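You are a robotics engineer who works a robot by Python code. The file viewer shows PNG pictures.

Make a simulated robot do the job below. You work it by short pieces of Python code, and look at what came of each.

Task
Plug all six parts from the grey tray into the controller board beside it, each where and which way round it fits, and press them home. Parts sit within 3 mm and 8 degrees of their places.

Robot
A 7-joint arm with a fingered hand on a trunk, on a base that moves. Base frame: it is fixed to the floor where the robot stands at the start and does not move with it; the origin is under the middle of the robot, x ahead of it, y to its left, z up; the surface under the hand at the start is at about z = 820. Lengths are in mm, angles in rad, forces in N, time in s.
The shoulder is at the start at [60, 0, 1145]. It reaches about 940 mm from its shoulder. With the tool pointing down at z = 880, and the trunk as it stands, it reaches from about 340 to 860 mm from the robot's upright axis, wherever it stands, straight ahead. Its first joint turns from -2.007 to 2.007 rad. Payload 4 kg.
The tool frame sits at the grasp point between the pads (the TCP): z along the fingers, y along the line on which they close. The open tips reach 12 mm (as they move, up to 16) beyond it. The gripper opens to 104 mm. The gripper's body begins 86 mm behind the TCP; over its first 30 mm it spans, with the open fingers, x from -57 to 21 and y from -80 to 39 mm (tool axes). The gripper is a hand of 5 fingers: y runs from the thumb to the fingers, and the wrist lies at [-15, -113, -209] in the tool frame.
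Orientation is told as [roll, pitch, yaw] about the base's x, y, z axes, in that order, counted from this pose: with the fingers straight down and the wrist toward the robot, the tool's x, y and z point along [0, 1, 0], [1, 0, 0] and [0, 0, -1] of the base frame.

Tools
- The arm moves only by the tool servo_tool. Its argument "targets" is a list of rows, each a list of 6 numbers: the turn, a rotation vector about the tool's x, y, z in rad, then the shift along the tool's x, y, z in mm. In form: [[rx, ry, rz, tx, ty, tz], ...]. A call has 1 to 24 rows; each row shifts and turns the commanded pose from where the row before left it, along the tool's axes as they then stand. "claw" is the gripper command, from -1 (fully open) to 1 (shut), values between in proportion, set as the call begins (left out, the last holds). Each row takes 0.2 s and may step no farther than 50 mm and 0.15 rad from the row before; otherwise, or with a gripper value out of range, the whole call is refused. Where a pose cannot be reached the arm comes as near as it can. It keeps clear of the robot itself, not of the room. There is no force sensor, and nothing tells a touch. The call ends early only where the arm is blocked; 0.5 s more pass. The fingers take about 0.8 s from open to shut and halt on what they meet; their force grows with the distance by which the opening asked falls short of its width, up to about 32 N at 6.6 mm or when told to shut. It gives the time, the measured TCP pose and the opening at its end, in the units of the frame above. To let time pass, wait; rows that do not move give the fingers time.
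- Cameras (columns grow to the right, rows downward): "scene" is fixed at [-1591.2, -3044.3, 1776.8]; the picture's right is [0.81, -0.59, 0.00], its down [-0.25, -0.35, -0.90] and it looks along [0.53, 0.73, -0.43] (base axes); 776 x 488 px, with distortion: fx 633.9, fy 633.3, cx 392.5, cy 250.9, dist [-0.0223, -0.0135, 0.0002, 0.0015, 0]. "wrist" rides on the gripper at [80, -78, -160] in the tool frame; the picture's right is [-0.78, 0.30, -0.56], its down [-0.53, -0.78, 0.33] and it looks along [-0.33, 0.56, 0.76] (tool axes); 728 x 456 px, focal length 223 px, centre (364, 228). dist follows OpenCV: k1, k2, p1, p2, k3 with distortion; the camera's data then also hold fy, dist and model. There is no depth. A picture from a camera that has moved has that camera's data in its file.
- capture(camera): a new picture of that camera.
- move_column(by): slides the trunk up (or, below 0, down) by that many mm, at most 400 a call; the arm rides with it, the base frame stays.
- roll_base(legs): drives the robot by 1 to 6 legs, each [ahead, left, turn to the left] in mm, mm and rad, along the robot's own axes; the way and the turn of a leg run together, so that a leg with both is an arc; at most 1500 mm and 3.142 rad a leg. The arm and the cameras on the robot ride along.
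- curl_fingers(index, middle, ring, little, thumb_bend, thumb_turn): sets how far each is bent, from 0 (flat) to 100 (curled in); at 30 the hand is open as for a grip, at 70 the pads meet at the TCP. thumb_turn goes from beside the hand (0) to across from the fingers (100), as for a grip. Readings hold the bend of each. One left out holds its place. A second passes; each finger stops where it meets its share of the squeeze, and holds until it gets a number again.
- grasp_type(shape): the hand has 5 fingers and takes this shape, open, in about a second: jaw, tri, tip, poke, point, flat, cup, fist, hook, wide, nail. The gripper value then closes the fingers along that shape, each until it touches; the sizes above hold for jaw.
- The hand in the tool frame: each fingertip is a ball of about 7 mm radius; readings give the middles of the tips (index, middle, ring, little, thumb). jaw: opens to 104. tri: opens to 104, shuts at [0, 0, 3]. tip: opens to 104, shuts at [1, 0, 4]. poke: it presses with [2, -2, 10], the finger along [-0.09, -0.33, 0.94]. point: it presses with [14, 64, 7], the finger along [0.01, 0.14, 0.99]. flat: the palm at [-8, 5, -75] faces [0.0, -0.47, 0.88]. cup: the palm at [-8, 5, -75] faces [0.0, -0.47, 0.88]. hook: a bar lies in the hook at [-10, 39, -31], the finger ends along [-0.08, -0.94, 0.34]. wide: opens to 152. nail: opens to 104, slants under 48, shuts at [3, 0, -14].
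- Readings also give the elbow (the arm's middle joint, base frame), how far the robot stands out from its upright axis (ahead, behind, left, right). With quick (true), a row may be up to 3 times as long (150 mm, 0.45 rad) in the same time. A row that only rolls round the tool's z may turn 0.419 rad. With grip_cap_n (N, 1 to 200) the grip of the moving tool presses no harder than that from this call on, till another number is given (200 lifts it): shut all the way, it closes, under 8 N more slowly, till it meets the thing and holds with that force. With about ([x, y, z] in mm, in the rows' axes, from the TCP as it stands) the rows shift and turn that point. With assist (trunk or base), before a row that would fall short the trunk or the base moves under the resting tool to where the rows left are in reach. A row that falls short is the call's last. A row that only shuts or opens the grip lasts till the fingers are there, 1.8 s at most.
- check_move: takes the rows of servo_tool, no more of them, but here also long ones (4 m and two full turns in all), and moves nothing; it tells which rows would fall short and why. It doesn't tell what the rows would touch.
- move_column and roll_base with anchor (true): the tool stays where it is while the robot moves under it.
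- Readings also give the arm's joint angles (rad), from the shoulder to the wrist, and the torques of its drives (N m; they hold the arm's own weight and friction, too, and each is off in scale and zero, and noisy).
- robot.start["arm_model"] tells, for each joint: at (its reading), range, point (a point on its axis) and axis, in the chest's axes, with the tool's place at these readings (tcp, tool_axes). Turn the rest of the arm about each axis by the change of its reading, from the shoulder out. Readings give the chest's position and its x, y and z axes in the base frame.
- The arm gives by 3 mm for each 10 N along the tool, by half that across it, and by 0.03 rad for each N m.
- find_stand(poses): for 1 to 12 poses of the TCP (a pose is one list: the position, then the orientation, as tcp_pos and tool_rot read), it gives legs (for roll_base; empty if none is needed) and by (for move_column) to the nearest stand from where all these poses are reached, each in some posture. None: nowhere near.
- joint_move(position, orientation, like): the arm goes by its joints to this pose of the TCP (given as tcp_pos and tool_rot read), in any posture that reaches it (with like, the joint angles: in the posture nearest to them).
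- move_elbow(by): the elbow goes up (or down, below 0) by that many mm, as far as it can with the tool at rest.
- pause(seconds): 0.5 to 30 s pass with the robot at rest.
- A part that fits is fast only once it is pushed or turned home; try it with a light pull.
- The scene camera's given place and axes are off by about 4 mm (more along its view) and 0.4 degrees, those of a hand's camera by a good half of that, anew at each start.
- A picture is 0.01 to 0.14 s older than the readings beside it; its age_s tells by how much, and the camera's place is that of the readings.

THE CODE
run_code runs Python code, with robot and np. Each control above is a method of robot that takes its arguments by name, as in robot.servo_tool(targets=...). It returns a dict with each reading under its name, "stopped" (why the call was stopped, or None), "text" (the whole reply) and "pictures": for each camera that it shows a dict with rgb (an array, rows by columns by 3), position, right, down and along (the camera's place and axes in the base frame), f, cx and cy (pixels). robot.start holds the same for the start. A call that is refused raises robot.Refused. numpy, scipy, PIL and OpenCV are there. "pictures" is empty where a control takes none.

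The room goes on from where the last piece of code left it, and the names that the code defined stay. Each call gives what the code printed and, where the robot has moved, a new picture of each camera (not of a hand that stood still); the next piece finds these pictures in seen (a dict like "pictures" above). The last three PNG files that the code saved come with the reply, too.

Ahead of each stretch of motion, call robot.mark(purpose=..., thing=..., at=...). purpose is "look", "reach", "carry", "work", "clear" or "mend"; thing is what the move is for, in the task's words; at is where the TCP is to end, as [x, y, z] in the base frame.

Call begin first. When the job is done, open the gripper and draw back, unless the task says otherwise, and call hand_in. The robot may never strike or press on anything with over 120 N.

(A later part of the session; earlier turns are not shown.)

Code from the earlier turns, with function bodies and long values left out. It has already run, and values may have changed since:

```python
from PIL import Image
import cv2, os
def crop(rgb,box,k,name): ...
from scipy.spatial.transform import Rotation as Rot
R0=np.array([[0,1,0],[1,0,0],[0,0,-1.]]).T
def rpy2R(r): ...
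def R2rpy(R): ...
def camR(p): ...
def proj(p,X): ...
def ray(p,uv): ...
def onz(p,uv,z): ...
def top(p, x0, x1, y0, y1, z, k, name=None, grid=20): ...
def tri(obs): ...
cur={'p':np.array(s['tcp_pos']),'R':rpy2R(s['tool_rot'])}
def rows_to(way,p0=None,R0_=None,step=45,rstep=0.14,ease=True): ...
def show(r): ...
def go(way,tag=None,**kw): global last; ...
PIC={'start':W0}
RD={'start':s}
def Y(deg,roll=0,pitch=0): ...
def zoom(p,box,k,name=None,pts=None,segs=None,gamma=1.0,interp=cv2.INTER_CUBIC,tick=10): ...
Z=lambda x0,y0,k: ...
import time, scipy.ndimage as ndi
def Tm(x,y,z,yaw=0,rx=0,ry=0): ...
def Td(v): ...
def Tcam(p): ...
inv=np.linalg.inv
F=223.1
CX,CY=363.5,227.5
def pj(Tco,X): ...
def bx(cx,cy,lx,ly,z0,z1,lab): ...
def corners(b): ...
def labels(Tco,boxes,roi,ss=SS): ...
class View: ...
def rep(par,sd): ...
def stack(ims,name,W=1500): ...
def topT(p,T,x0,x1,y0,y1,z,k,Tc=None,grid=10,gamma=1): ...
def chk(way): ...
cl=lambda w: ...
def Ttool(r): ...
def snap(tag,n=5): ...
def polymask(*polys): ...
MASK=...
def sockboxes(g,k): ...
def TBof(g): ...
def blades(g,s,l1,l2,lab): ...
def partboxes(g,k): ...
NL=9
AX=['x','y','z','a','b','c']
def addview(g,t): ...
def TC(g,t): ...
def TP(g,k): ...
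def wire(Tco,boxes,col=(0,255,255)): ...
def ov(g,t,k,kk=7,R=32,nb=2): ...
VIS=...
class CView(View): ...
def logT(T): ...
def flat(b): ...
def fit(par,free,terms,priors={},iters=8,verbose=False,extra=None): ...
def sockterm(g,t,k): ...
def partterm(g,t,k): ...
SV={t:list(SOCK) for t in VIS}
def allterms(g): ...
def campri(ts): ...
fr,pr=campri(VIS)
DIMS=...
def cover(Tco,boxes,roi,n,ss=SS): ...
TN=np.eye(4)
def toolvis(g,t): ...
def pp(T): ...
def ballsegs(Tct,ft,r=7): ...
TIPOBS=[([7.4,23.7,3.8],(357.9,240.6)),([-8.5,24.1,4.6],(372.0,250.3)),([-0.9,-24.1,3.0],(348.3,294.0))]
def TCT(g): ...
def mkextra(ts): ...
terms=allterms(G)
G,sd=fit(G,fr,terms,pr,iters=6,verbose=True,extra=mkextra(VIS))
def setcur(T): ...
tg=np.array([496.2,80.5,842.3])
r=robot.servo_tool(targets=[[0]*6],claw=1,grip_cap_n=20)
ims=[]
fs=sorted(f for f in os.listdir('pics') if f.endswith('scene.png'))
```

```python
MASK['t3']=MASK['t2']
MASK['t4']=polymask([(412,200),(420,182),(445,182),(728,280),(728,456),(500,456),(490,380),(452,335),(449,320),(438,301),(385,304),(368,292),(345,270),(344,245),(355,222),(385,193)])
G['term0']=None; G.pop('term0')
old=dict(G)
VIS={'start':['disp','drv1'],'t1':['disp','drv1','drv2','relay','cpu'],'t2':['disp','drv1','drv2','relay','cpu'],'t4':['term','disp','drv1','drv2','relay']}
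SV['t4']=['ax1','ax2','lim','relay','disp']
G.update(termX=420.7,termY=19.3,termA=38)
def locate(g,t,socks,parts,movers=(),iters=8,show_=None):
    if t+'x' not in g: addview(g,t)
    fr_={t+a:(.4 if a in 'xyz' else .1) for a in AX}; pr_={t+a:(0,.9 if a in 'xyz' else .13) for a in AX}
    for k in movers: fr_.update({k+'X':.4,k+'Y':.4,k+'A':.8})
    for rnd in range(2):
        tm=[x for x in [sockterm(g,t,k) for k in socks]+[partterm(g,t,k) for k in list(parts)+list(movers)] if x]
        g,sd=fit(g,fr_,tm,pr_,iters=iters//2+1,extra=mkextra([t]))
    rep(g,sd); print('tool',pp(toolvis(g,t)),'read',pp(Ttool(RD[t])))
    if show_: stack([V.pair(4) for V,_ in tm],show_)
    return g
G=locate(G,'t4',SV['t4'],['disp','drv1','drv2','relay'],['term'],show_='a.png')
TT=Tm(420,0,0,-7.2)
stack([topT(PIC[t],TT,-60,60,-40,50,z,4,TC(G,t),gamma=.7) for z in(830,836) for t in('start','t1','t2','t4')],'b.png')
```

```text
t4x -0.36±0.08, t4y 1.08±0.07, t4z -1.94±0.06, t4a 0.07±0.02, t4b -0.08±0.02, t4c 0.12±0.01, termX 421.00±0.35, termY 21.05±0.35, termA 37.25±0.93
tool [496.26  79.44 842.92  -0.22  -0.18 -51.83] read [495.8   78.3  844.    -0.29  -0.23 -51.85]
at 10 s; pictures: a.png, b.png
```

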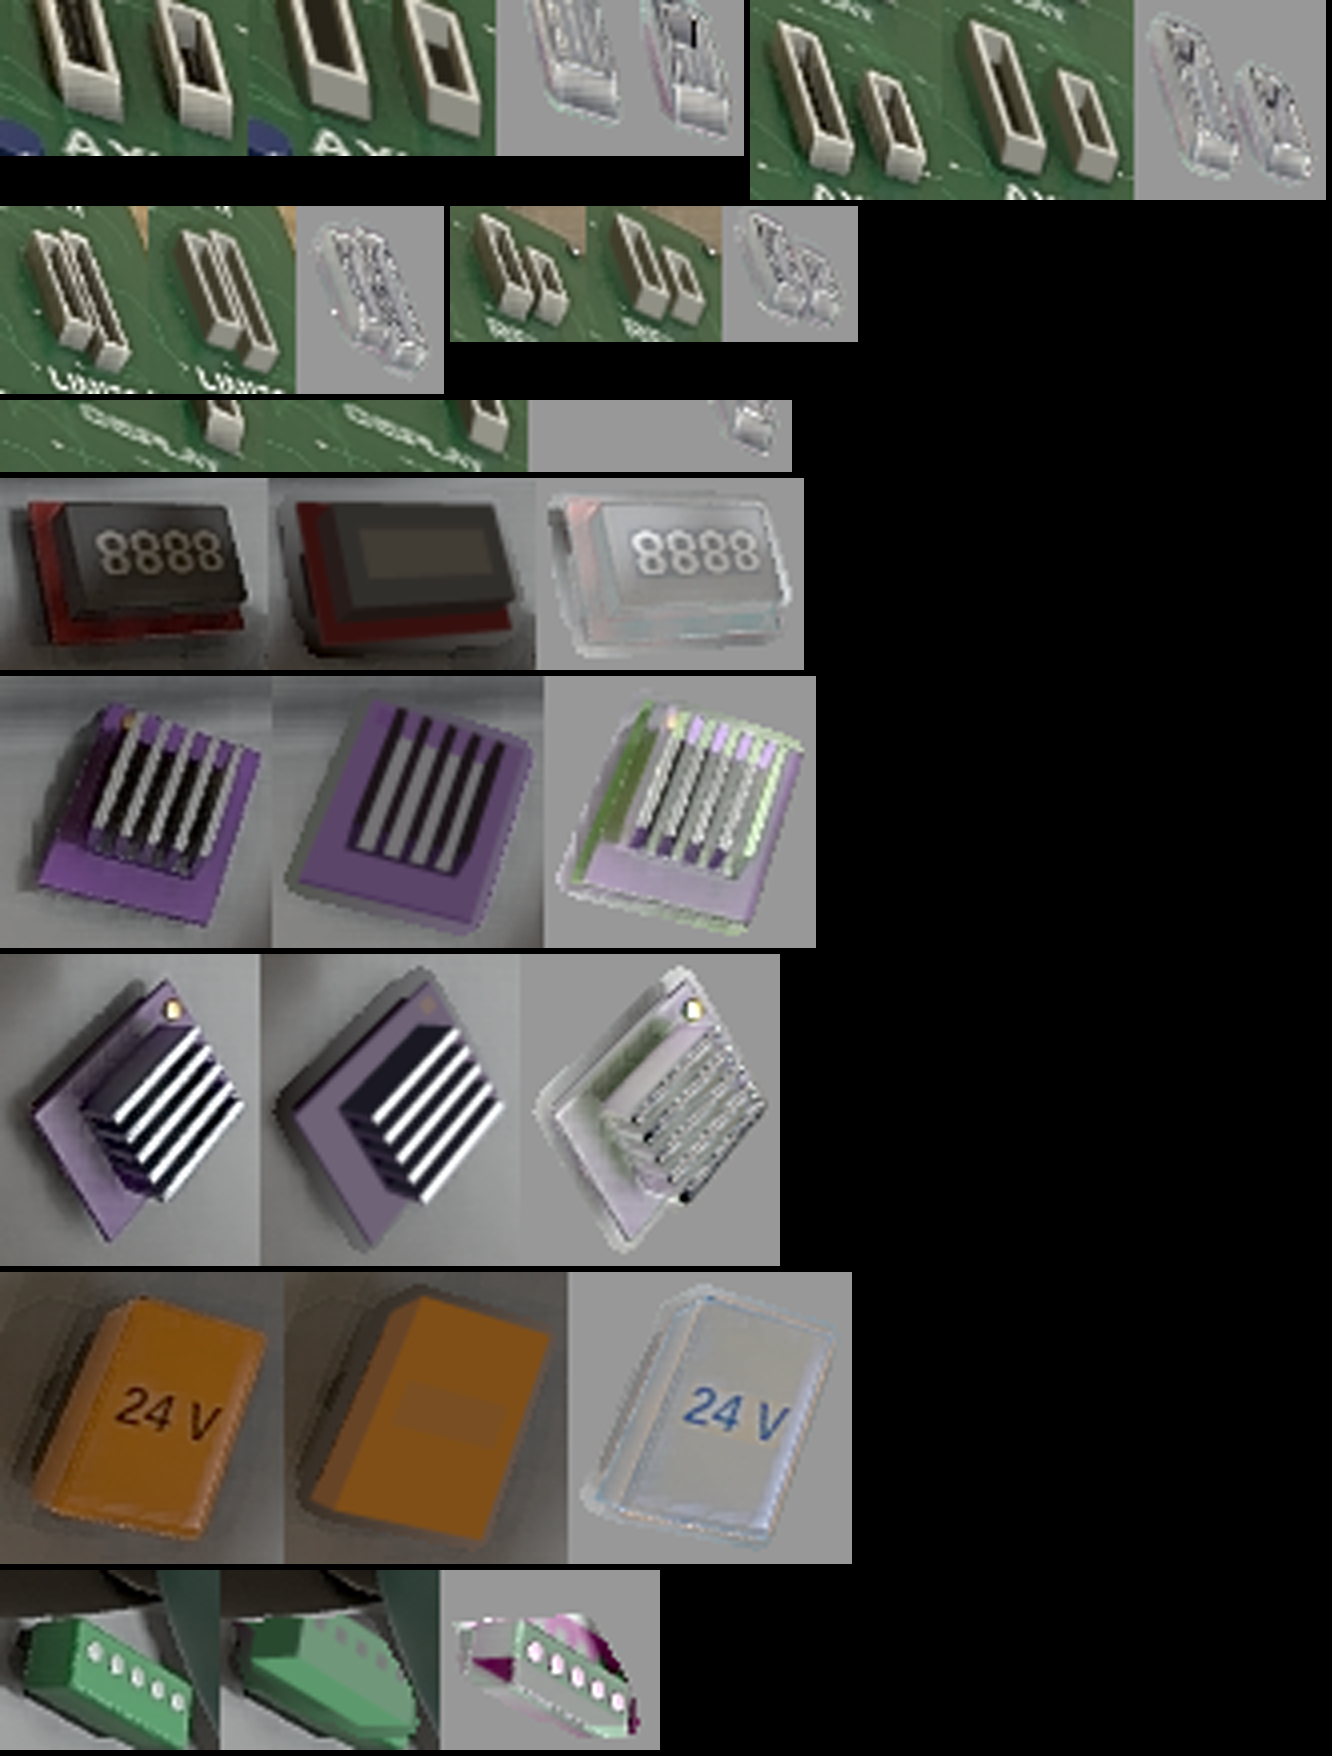

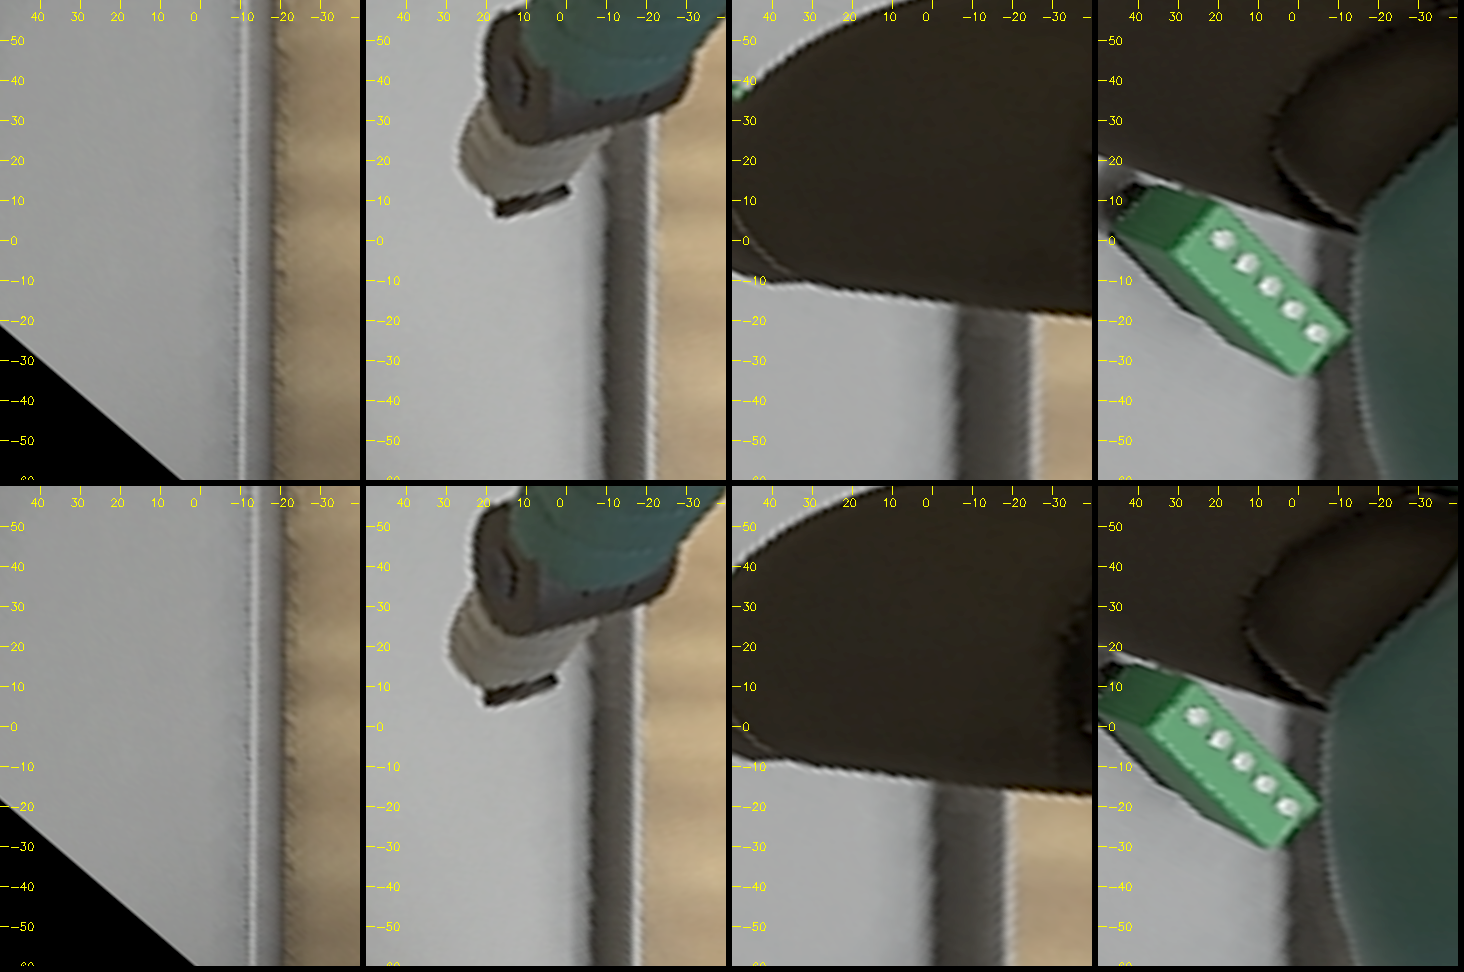

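```python
def back(g,t,uv,z):
    T=TC(g,t); d=T[:3,:3]@[(uv[0]-CX)/F,(uv[1]-CY)/F,1]; return T[:3,3]+d*(z-T[2,3])/d[2]
a=back(G,'t4',(424.2,311),845.3);b=back(G,'t4',(445,323.3),845.3); print(a,b)
an=np.arctan2(*(a-b)[[1,0]]); c=(a+b)/2+2.6*np.array([-np.sin(an),np.cos(an),0])
G.update(termX=c[0],termY=c[1],termA=np.degrees(an))
G=locate(G,'t4',SV['t4'],['disp','drv2','relay'],['term'],show_='a.png')
stack([ov(G,t,'drv1',10,30,8) for t in('t1','t2','t4','start')],'b.png')
```

```text
[430.3   34.21 845.3 ] [406.54  15.34 845.3 ]
t4x -0.06±0.08, t4y 1.28±0.07, t4z -1.79±0.06, t4a 0.06±0.03, t4b -0.02±0.02, t4c 0.07±0.01, termX 417.07±0.11, termY 26.88±0.13, termA 38.23±0.32
tool [496.33  79.62 843.11  -0.27  -0.16 -51.88] read [495.8   78.3  844.    -0.29  -0.23 -51.85]
at 10 s; pictures: a.png, b.png
```

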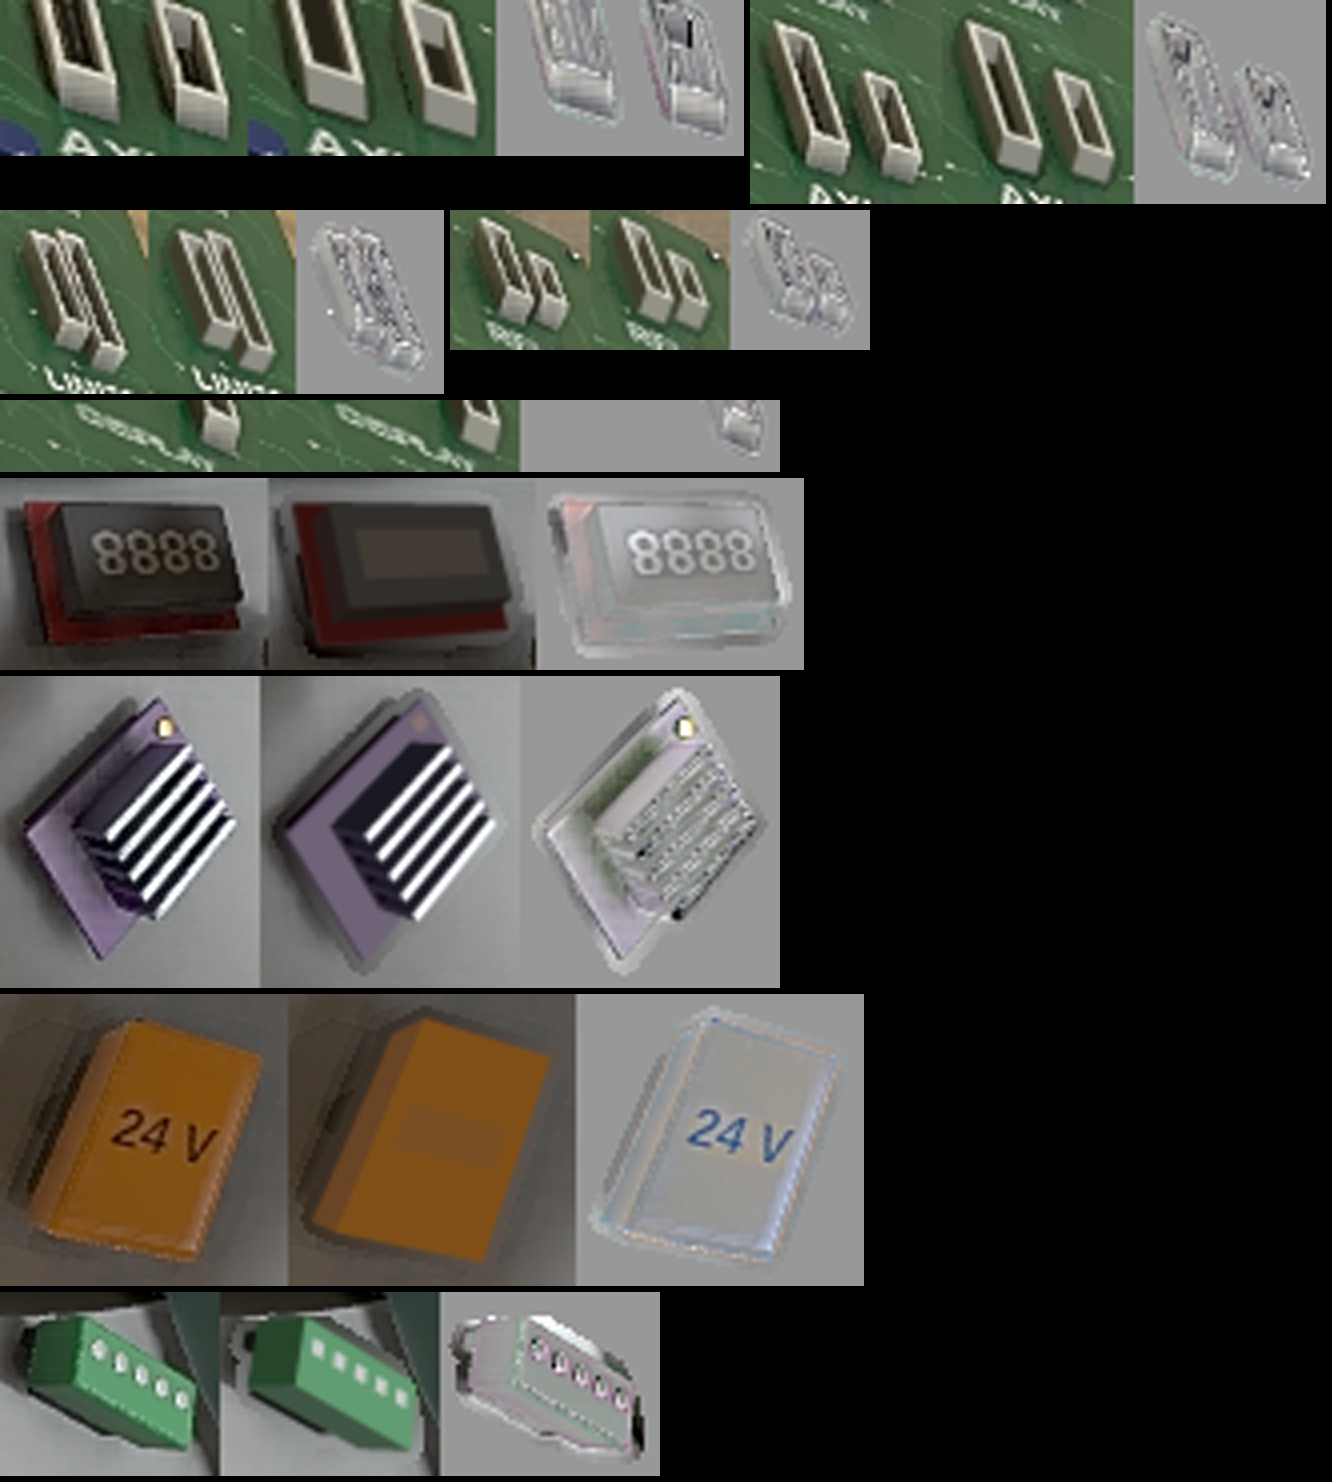

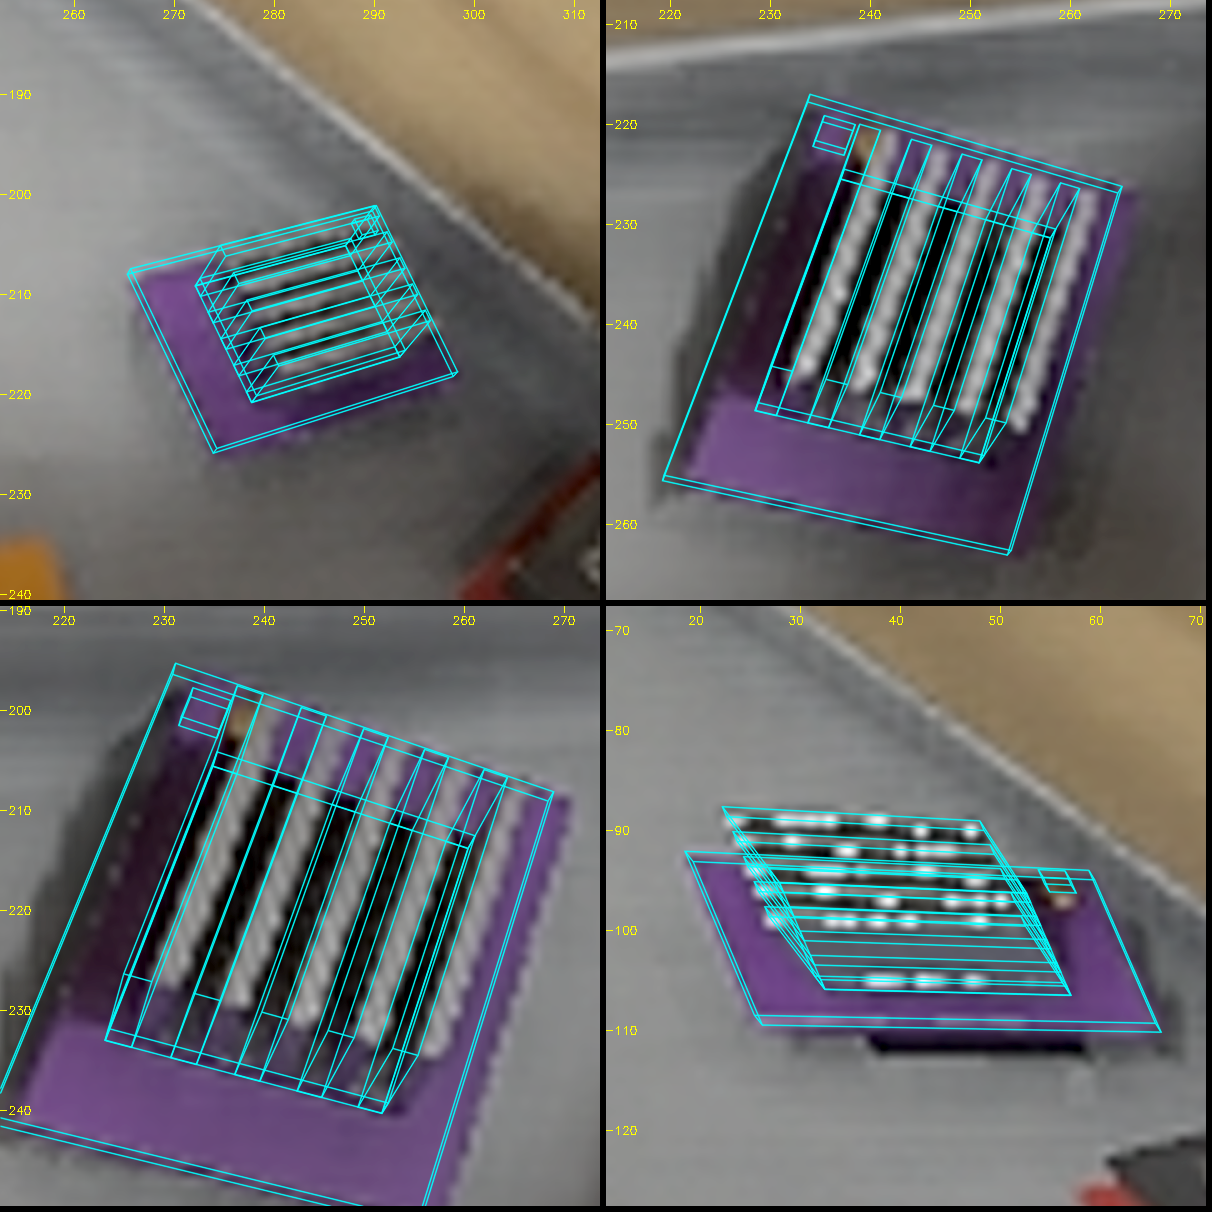

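```python
setcur(toolvis(G,'t4'))
tg=np.array([417.6,27.3,842.3])
robot.mark(purpose='mend',thing='green terminal block (LIMITS), which slid away in the tray',at=tg.tolist())
r=go([([490,75,862],Y(-51.8),20),([475,65,868],Y(-51.8),20),([425,32,868],Y(-51.8),30),(tg+[0,0,22],Y(-51.8),10),(tg,Y(-51.8),8)],claw=cl(32))
p=snap('t5')
zoom(p,(305,215,415,325),9,'a.png',gamma=.7);
```

```text
{'stopped': None, 'clock': 11.9, 'tcp_pos': [416.5, 27.6, 842.7], 'tool_rot': [0.001, -0.001, -0.906], 'gripper_width': 33.1, 'fingertips': [[8.0, 22.6, 3.2], [-8.2, 22.9, 3.8], [-23.6, -6.7, -54.5], [-36.9, -8.9, -60.2], [0.2, -24.7, 2.9]], 'bend': [58.0, 58.0, 95.0, 96.0, 57.0, 100.0], 'joint angles': [-0.215, 0.771, 0.164, 2.232, 1.431, -0.724, -0.258], 'elbow': [298.6, 51.4, 1396.6], 'chest position': [0.5, 2.1, 1144.8]}
err [-1.1  0.3  0.4] [-0.17 -1.4  -1.92]
at 12 s; pictures: scene, wrist, a.png
```

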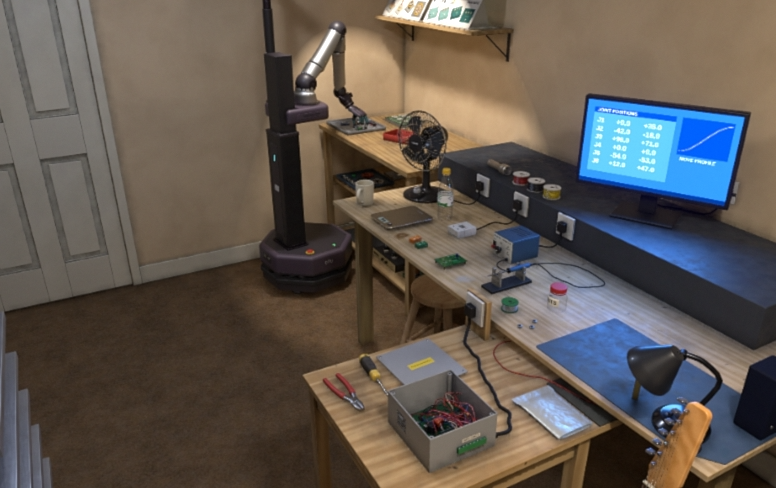

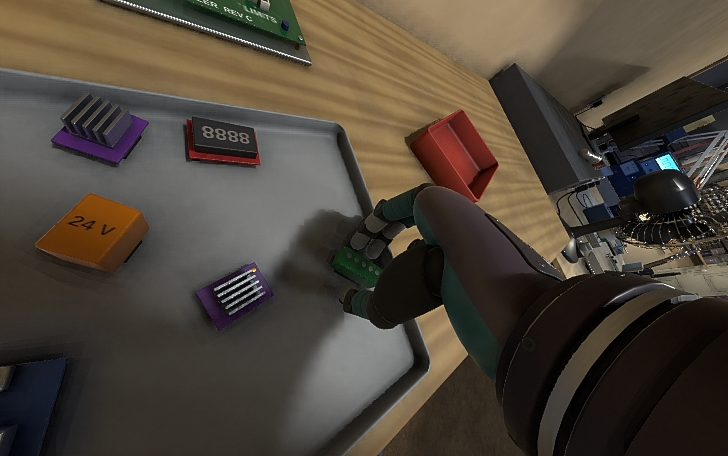

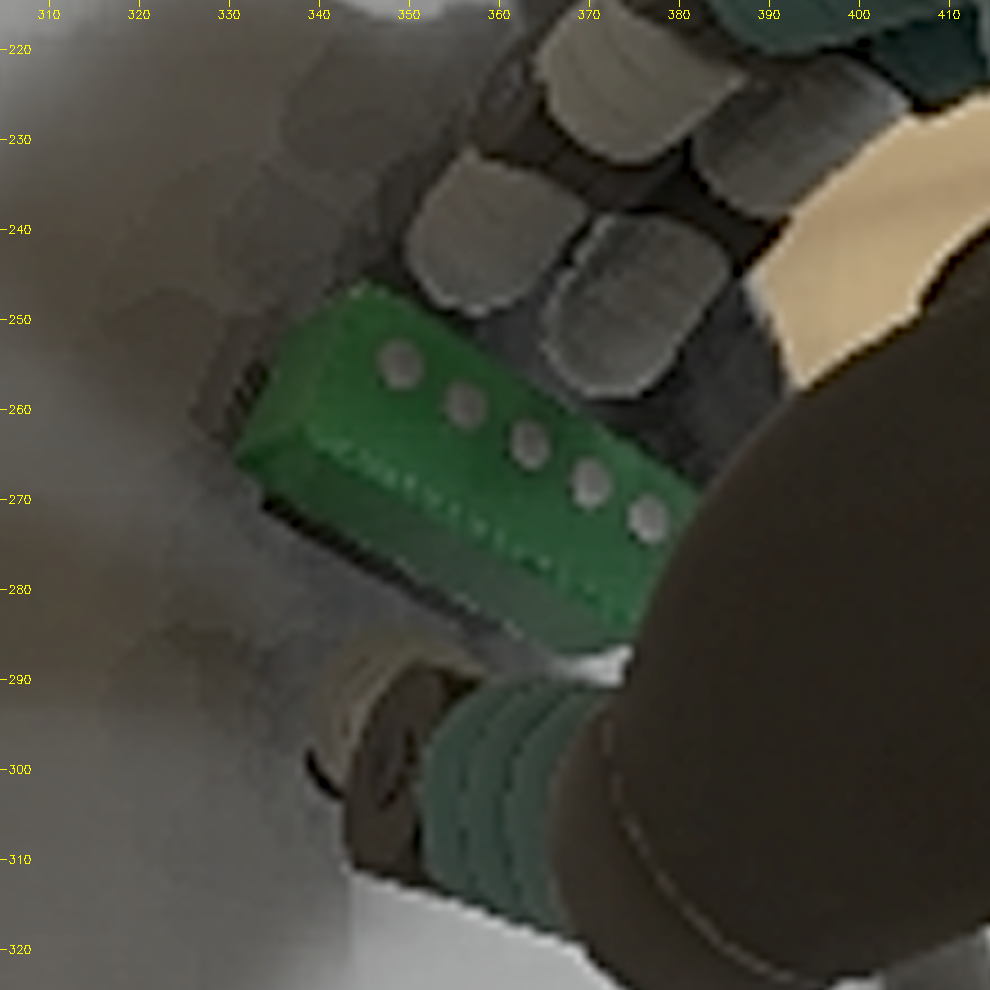

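```python
r=robot.servo_tool(targets=[[0]*6],claw=1,grip_cap_n=20); last=r; show(r)
p=snap('t6')
stack([zoom(PIC[t],(320,225,400,305),9,gamma=.6) for t in('t5','t6')],'a.png')
zoom(PIC['t5'],(25,85,285,340),5,'b.png',gamma=.7);
```

```text
{'stopped': None, 'clock': 13.7, 'tcp_pos': [417.8, 26.5, 841.6], 'tool_rot': [0.001, -0.001, -0.906], 'gripper_width': 13.1, 'fingertips': [[8.9, 12.3, 2.5], [-9.7, 11.6, 2.9], [-24.5, -6.7, -60.5], [-36.5, -8.4, -67.0], [-0.8, -13.8, 1.6]], 'bend': [67.0, 67.0, 99.0, 100.0, 64.0, 100.0], 'joint angles': [-0.215, 0.775, 0.162, 2.231, 1.429, -0.724, -0.257], 'elbow': [298.3, 49.9, 1396.9], 'chest position': [0.4, 2.1, 1144.8]}
at 14 s; pictures: scene, wrist, a.png, b.png
```

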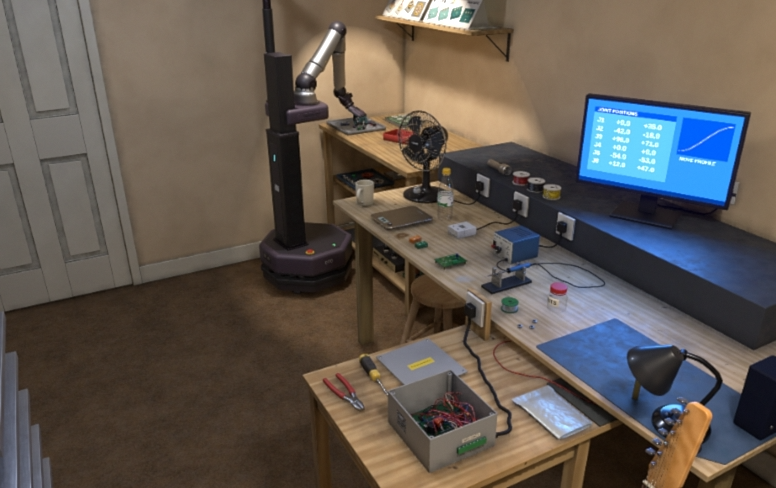

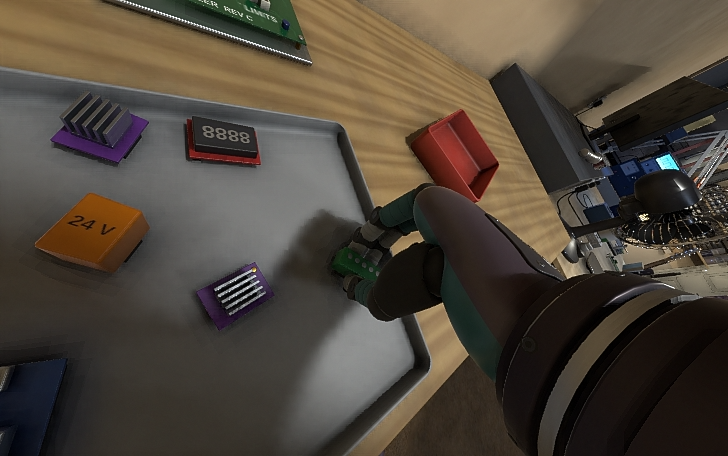

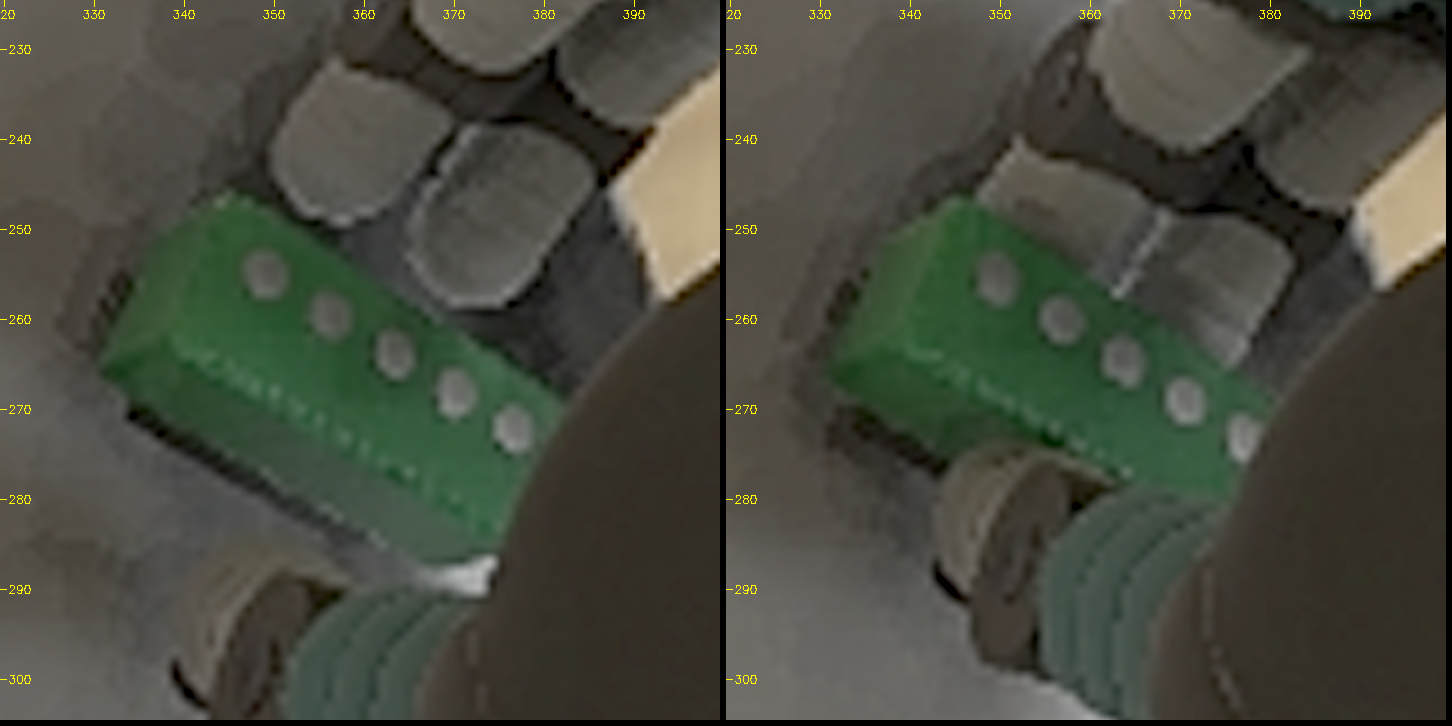

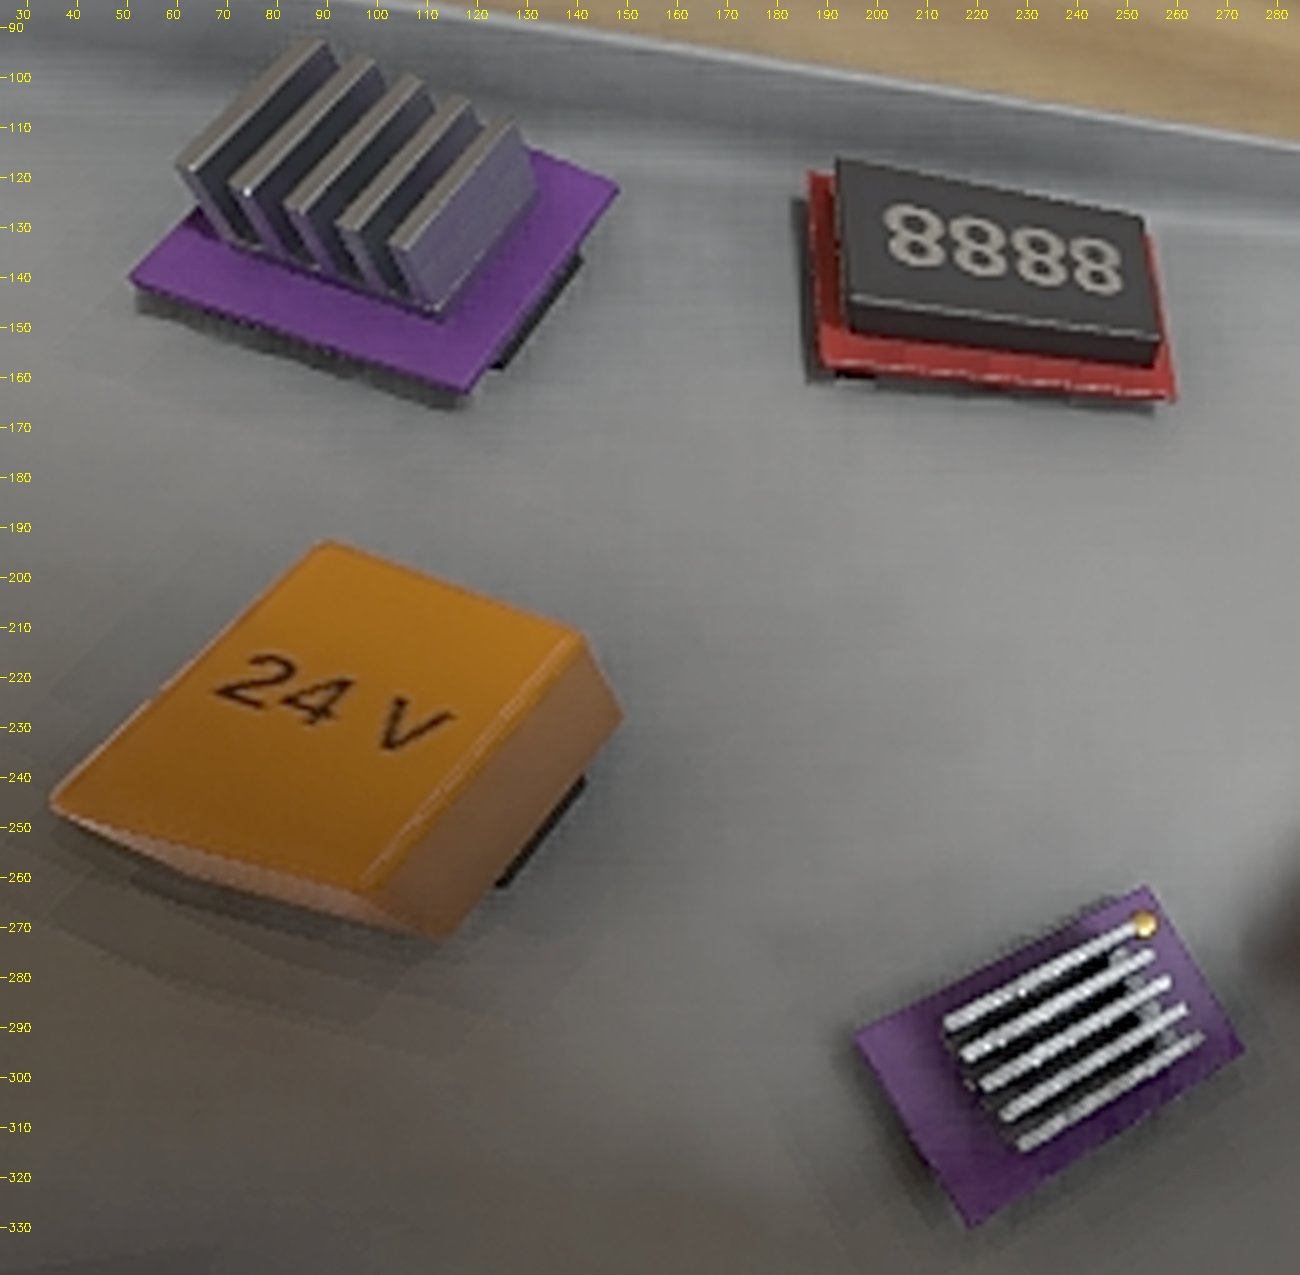

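```python
G.update(termoX=old['termX'],termoY=old['termY'],termoA=old['termA'],term_p=7.6,term_o=-2.6,dv_t=1.6,dv_b=1.5,dv_ex=14.5,dv_ey=10.0)
def partboxes(g,k):
    t=g['pt']
    if k[:4]=='term':
        H=g['term_H']; return [bx(0,0,g['term_L'],g['term_W'],0,H,(2,3,1))]+blades(g,10.5,28,38,4)+[bx(i*g['term_p'],g['term_o'],a,b,H,H+.3,5) for i in range(-2,3) for a,b in((4.2,2.6),(2.6,4.2))]
    if k=='disp':
        h=t+g['dp_h']; return [bx(0,0,g['dp_L'],g['dp_W'],0,t,(2,2,1)),bx(0,0,g['dp_l'],g['dp_w'],t,h,(5,6,3)),bx(0,0,11,30,h,h+.05,7)]+blades(g,38.2,16,26,4)
    if k[:3]=='drv':
        h=t+g['dv_h']; w=g['dv_w']; f=g['dv_t']
        return [bx(0,0,g['dv_L'],g['dv_W'],0,t,(2,2,1)),bx(0,0,g['dv_l'],w,t,t+g['dv_b'],(5,6,7)),bx(g['dv_ex'],g['dv_ey'],2.5,2.5,t,t+1.5,8)]+[bx(0,i*(w-f)/4,g['dv_l'],f,t,h,(5,6,3)) for i in range(-2,3)]+blades(g,19.1,30,20,4)
    if k=='relay':
        H=g['rl_H']; return [bx(0,0,g['rl_L'],g['rl_W'],0,H,(2,3,1)),bx(0,0,6,15,H,H+.05,5)]+blades(g,14.1,24,14,4)
    if k=='cpu':
        h=t+g['cp_h']; return [bx(0,0,g['cp_L'],g['cp_W'],0,t,(2,2,1)),bx(-g['cp_o'],0,g['cp_l'],g['cp_w'],t,h,(5,6,3)),bx(-g['cp_o'],0,7,16,h,h+.05,7),bx(g['cp_L']/2-3.5,0,8,9,t,t+3,(5,6,8))]+blades(g,28.2,44,44,4)
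a=np.radians(G['drv1A']); G['drv1X']+=1.8*np.sin(a); G['drv1Y']-=1.8*np.cos(a)
UP=[(412,200),(420,182),(445,182),(728,280),(728,456),(500,456),(490,380),(450,335),(438,308),(400,328),(380,333),(364,320)]
MASK['t5']=polymask(UP+[(343,312),(337,295),(345,284),(358,288),(372,289),(377,276),(384,262),(378,260),(366,258),(362,251),(355,251),(348,243),(355,222),(380,195)])
MASK['t6']=polymask(UP+[(345,297),(341,281),(346,273),(356,272),(364,277),(375,278),(382,266),(375,266),(347,247),(355,222),(380,195)])
G=locate(G,'t5',['lim'],['disp','drv1','drv2','relay','term'])
VIS={'start':['termo','disp','drv1'],'t1':['termo','disp','drv1','drv2','relay','cpu'],'t2':['disp','drv1','drv2','relay','cpu'],'t4':['term','disp','drv1','drv2','relay'],'t5':['term','disp','drv1','drv2','relay','cpu']}
SV['t5']=['lim']
def bundle(g,iters=5,dims=None):
    fr,pr=campri(VIS); fr.update(bx=.4,by=.4,bz=.4,byaw=.2,tz=.4)
    for k in {k for t in VIS for k in VIS[t]}: fr.update({k+'X':.4,k+'Y':.4,k+'A':.8})
    for n in dims or DIMS: fr[n]=.3; pr[n]=(g[n],1.5)
    pr['pt']=(1.6,.1); pr['bh']=(7,.5)
    tm=allterms(g); g,sd=fit(g,fr,tm,pr,iters=iters,verbose=True,extra=mkextra(VIS)); rep(g,{k:v for k,v in sd.items() if k[:-1] not in VIS}); return g,tm
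DIMS+=['term_p','term_o','dv_t','dv_b','dv_ex','dv_ey']
t0=time.time(); G,terms=bundle(G); print(time.time()-t0)
stack([V.pair(4) for V,_ in terms if V.name[0]=='t5' or V.name[1]=='drv1'],'a.png')
```

```text
t5x 1.03±0.10, t5y -0.27±0.14, t5z -0.25±0.08, t5a -0.01±0.05, t5b 0.14±0.04, t5c -0.08±0.02
tool [417.33  27.81 842.28  -0.09   0.06 -52.04] read [416.5   27.6  842.7    0.06  -0.06 -51.91]
0 46352 2.11 | 1 46994 1.31 | 2 46974 0.87 | 3 47080 0.46 | 4 46990 0.29 | mx -0.30±0.27, my 1.95±0.40, mz 1.63±0.95, ma -0.11±0.08, mb 0.11±0.06, mc 0.02±0.09, bx 765.86±0.42, by 58.60±0.69, bz 845.59±0.89, byaw -7.29±0.13, tz 830.37±0.88, drv2X 438.81±0.39, drv2Y 114.73±0.60, drv2A -82.80±0.15, termX 416.48±0.38, termY 26.23±0.64, termA 38.09±0.30, dispX 549.27±0.37, dispY 84.22±0.55, dispA -13.68±0.17, drv1X 560.99±0.43, drv1Y 145.48±0.55, drv1A -36.52±0.16, relayX 492.32±0.44, relayY 159.67±0.57, relayA -44.10±0.16, cpuX 424.09±0.52, cpuY 212.59±0.63, cpuA -24.32±0.15, termoX 495.31±0.38, termoY 79.52±0.57, termoA 38.06±0.26, sw 8.80±0.03, st 1.45±0.03, sh 7.04±0.05, term_L 41.10±0.18, term_W 16.39±0.10, term_H 15.39±0.13, bh 6.85±0.24, bw 4.88±0.19, pt 1.67±0.06, dp_L 31.91±0.10, dp_W 45.66±0.10, dp_l 23.01±0.11, dp_w 39.73±0.11, dp_h 8.84±0.13, dv_L 35.80±0.10, dv_W 26.90±0.08, dv_l 21.86±0.07, dv_w 17.60±0.04, dv_h 13.86±0.07, rl_L 28.62±0.05, rl_W 20.44±0.06, rl_H 23.82±0.11, cp_L 57.73±0.12, cp_W 35.94±0.10, cp_l 27.84±0.10, cp_w 21.72±0.09, cp_h 8.21±0.19, cp_o 5.78±0.07, cpu_x 35.12±0.13, cpu_y 68.95±0.07, cpu_s 28.11±0.04, cpu_l1 56.43±0.18, cpu_l2 42.71±0.20, disp_x 38.14±0.12, disp_y -3.22±0.07, disp_s 38.10±0.06, disp_l1 20.11±0.17, disp_l2 30.06±0.17, relay_x 38.26±0.13, relay_y -73.43±0.09, relay_s 14.07±0.07, relay_l1 28.19±0.21, relay_l2 18.24±0.20, ax1_x -32.14±0.10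, ax1_y 63.94±0.08, ax1_s 19.07±0.03, ax1_l1 34.30±0.14, ax1_l2 24.01±0.13, ax2_x -32.10±0.09, ax2_y -1.22±0.07, ax2_s 19.08±0.04, ax2_l1 34.29±0.11, ax2_l2 24.06±0.13, lim_x -31.99±0.12, lim_y -66.37±0.08, lim_s 10.53±0.05, lim_l1 32.17±0.17, lim_l2 42.20±0.17, term_p 7.56±0.06, term_o -2.07±0.09, dv_t 1.57±0.03, dv_b 3.19±0.27, dv_ex 14.97±0.11, dv_ey 8.86±0.10
52.316811084747314
at 14 s; pictures: none, as the robot has not moved
```

```python
DIMS+=[]
Gh=locate(G,'t6',['lim'],['disp','drv1','drv2','relay'],['term'])
for a in AX: G['t6'+a]=Gh['t6'+a]
HAND={}
HAND['term']=inv(toolvis(Gh,'t6'))@TP(Gh,'term')
def ph(H): 
    M=np.eye(4); M[:3,:3]=R0; T=M@H; return np.r_[H[:3,3],Rot.from_matrix(T[:3,:3]).as_euler('xyz',degrees=True)]
print(ph(HAND['term']))
def inhand(g,t,k,H0,mask,sdz=.4,sdt=1.5,name=None):
    g=dict(g); g.update({'h'+a:0. for a in AX}); Tct=TCT(g)
    fn=lambda g:(Tct@H0@Td([g['h'+a] for a in AX]),partboxes(g,k))
    fr_={'h'+a:(.3 if a in 'xyz' else .8) for a in AX}; pr_={'hx':(0,3),'hy':(0,3),'hz':(0,sdz),'ha':(0,sdt),'hb':(0,sdt),'hc':(0,5)}
    for rnd in range(2):
        V=CView(PIC[t],*fn(g),NL,mask,pad=2.5); g,sd=fit(g,fr_,[(V,fn)],pr_,iters=8)
    rep(g,sd)
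    if name: Image.fromarray(V.pair(8)).save(name)
    return H0@Td([g['h'+a] for a in AX])
H=inhand(G,'t6','term',HAND['term'],MASK['t6'],name='a.png'); print(ph(H))
def seat(g,k,dz=0,dx=0,dy=0): return TBof(g)@Tm(g[k+'_x']+dx,g[k+'_y']+dy,dz)
def way(T,st=None): return (T[:3,3].copy(),T[:3,:3].copy())+((st,) if st else ())
Tg=seat(G,'lim',13)@inv(HAND['term']); print(pp(Tg))
setcur(toolvis(G,'t6'))
robot.mark(purpose='carry',thing='green terminal block to the LIMITS sockets',at=(seat(G,'lim')@inv(HAND['term']))[:3,3].tolist())
p0=cur['p'].copy()
r=go([(p0+[0,0,12],cur['R'],6),(p0+[6,0,35],cur['R'],15),(p0+[40,-2,52],Y(-57),35),(Tg[:3,3]+[-30,2,22],Y(-94),40),(Tg[:3,3]+[-4,0,10],Tg[:3,:3],20),way(Tg,6)])
p=snap('t7')
zoom(p,(300,215,410,325),9,'b.png',gamma=.7);
```

```text
t6x -0.08±0.10, t6y 0.29±0.13, t6z 0.31±0.09, t6a -0.12±0.04, t6b -0.15±0.04, t6c -0.09±0.02, termX 416.12±0.16, termY 26.76±0.21, termA 36.82±0.84
tool [417.34  27.6  841.89   0.1   -0.01 -51.95] read [417.8   26.5  841.6    0.06  -0.06 -51.91]
[-1.5  -0.1  11.52  0.01  0.1  88.76]
hx 0.05±0.33, hy -0.01±0.37, hz 0.04±0.39, ha -0.15±1.17, hb -0.16±1.04, hc 0.05±0.96
[-1.46 -0.09 11.48 -0.13 -0.06 88.81]
[727.18  -3.43 870.11   0.1   -0.01 -96.05]
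{'stopped': None, 'clock': 17.6, 'tcp_pos': [728.7, -4.4, 869.2], 'tool_rot': [0.001, -0.005, -1.674], 'gripper_width': 13.0, 'fingertips': [[8.9, 12.3, 2.5], [-9.7, 11.6, 2.9], [-25.0, -4.4, -64.9], [-37.0, -5.9, -70.6], [-0.8, -13.8, 1.6]], 'bend': [67.0, 67.0, 100.0, 100.0, 64.0, 100.0], 'joint angles': [-0.098, 1.401, 0.244, 0.548, 2.272, -1.473, -1.089], 'elbow': [401.9, 34.0, 1203.6], 'chest position': [2.9, 0.5, 1144.5]}
err [ 1.52 -0.97 -0.91] [-4.65  1.26  2.38]
at 18 s; pictures: scene, wrist, a.png, b.png
```

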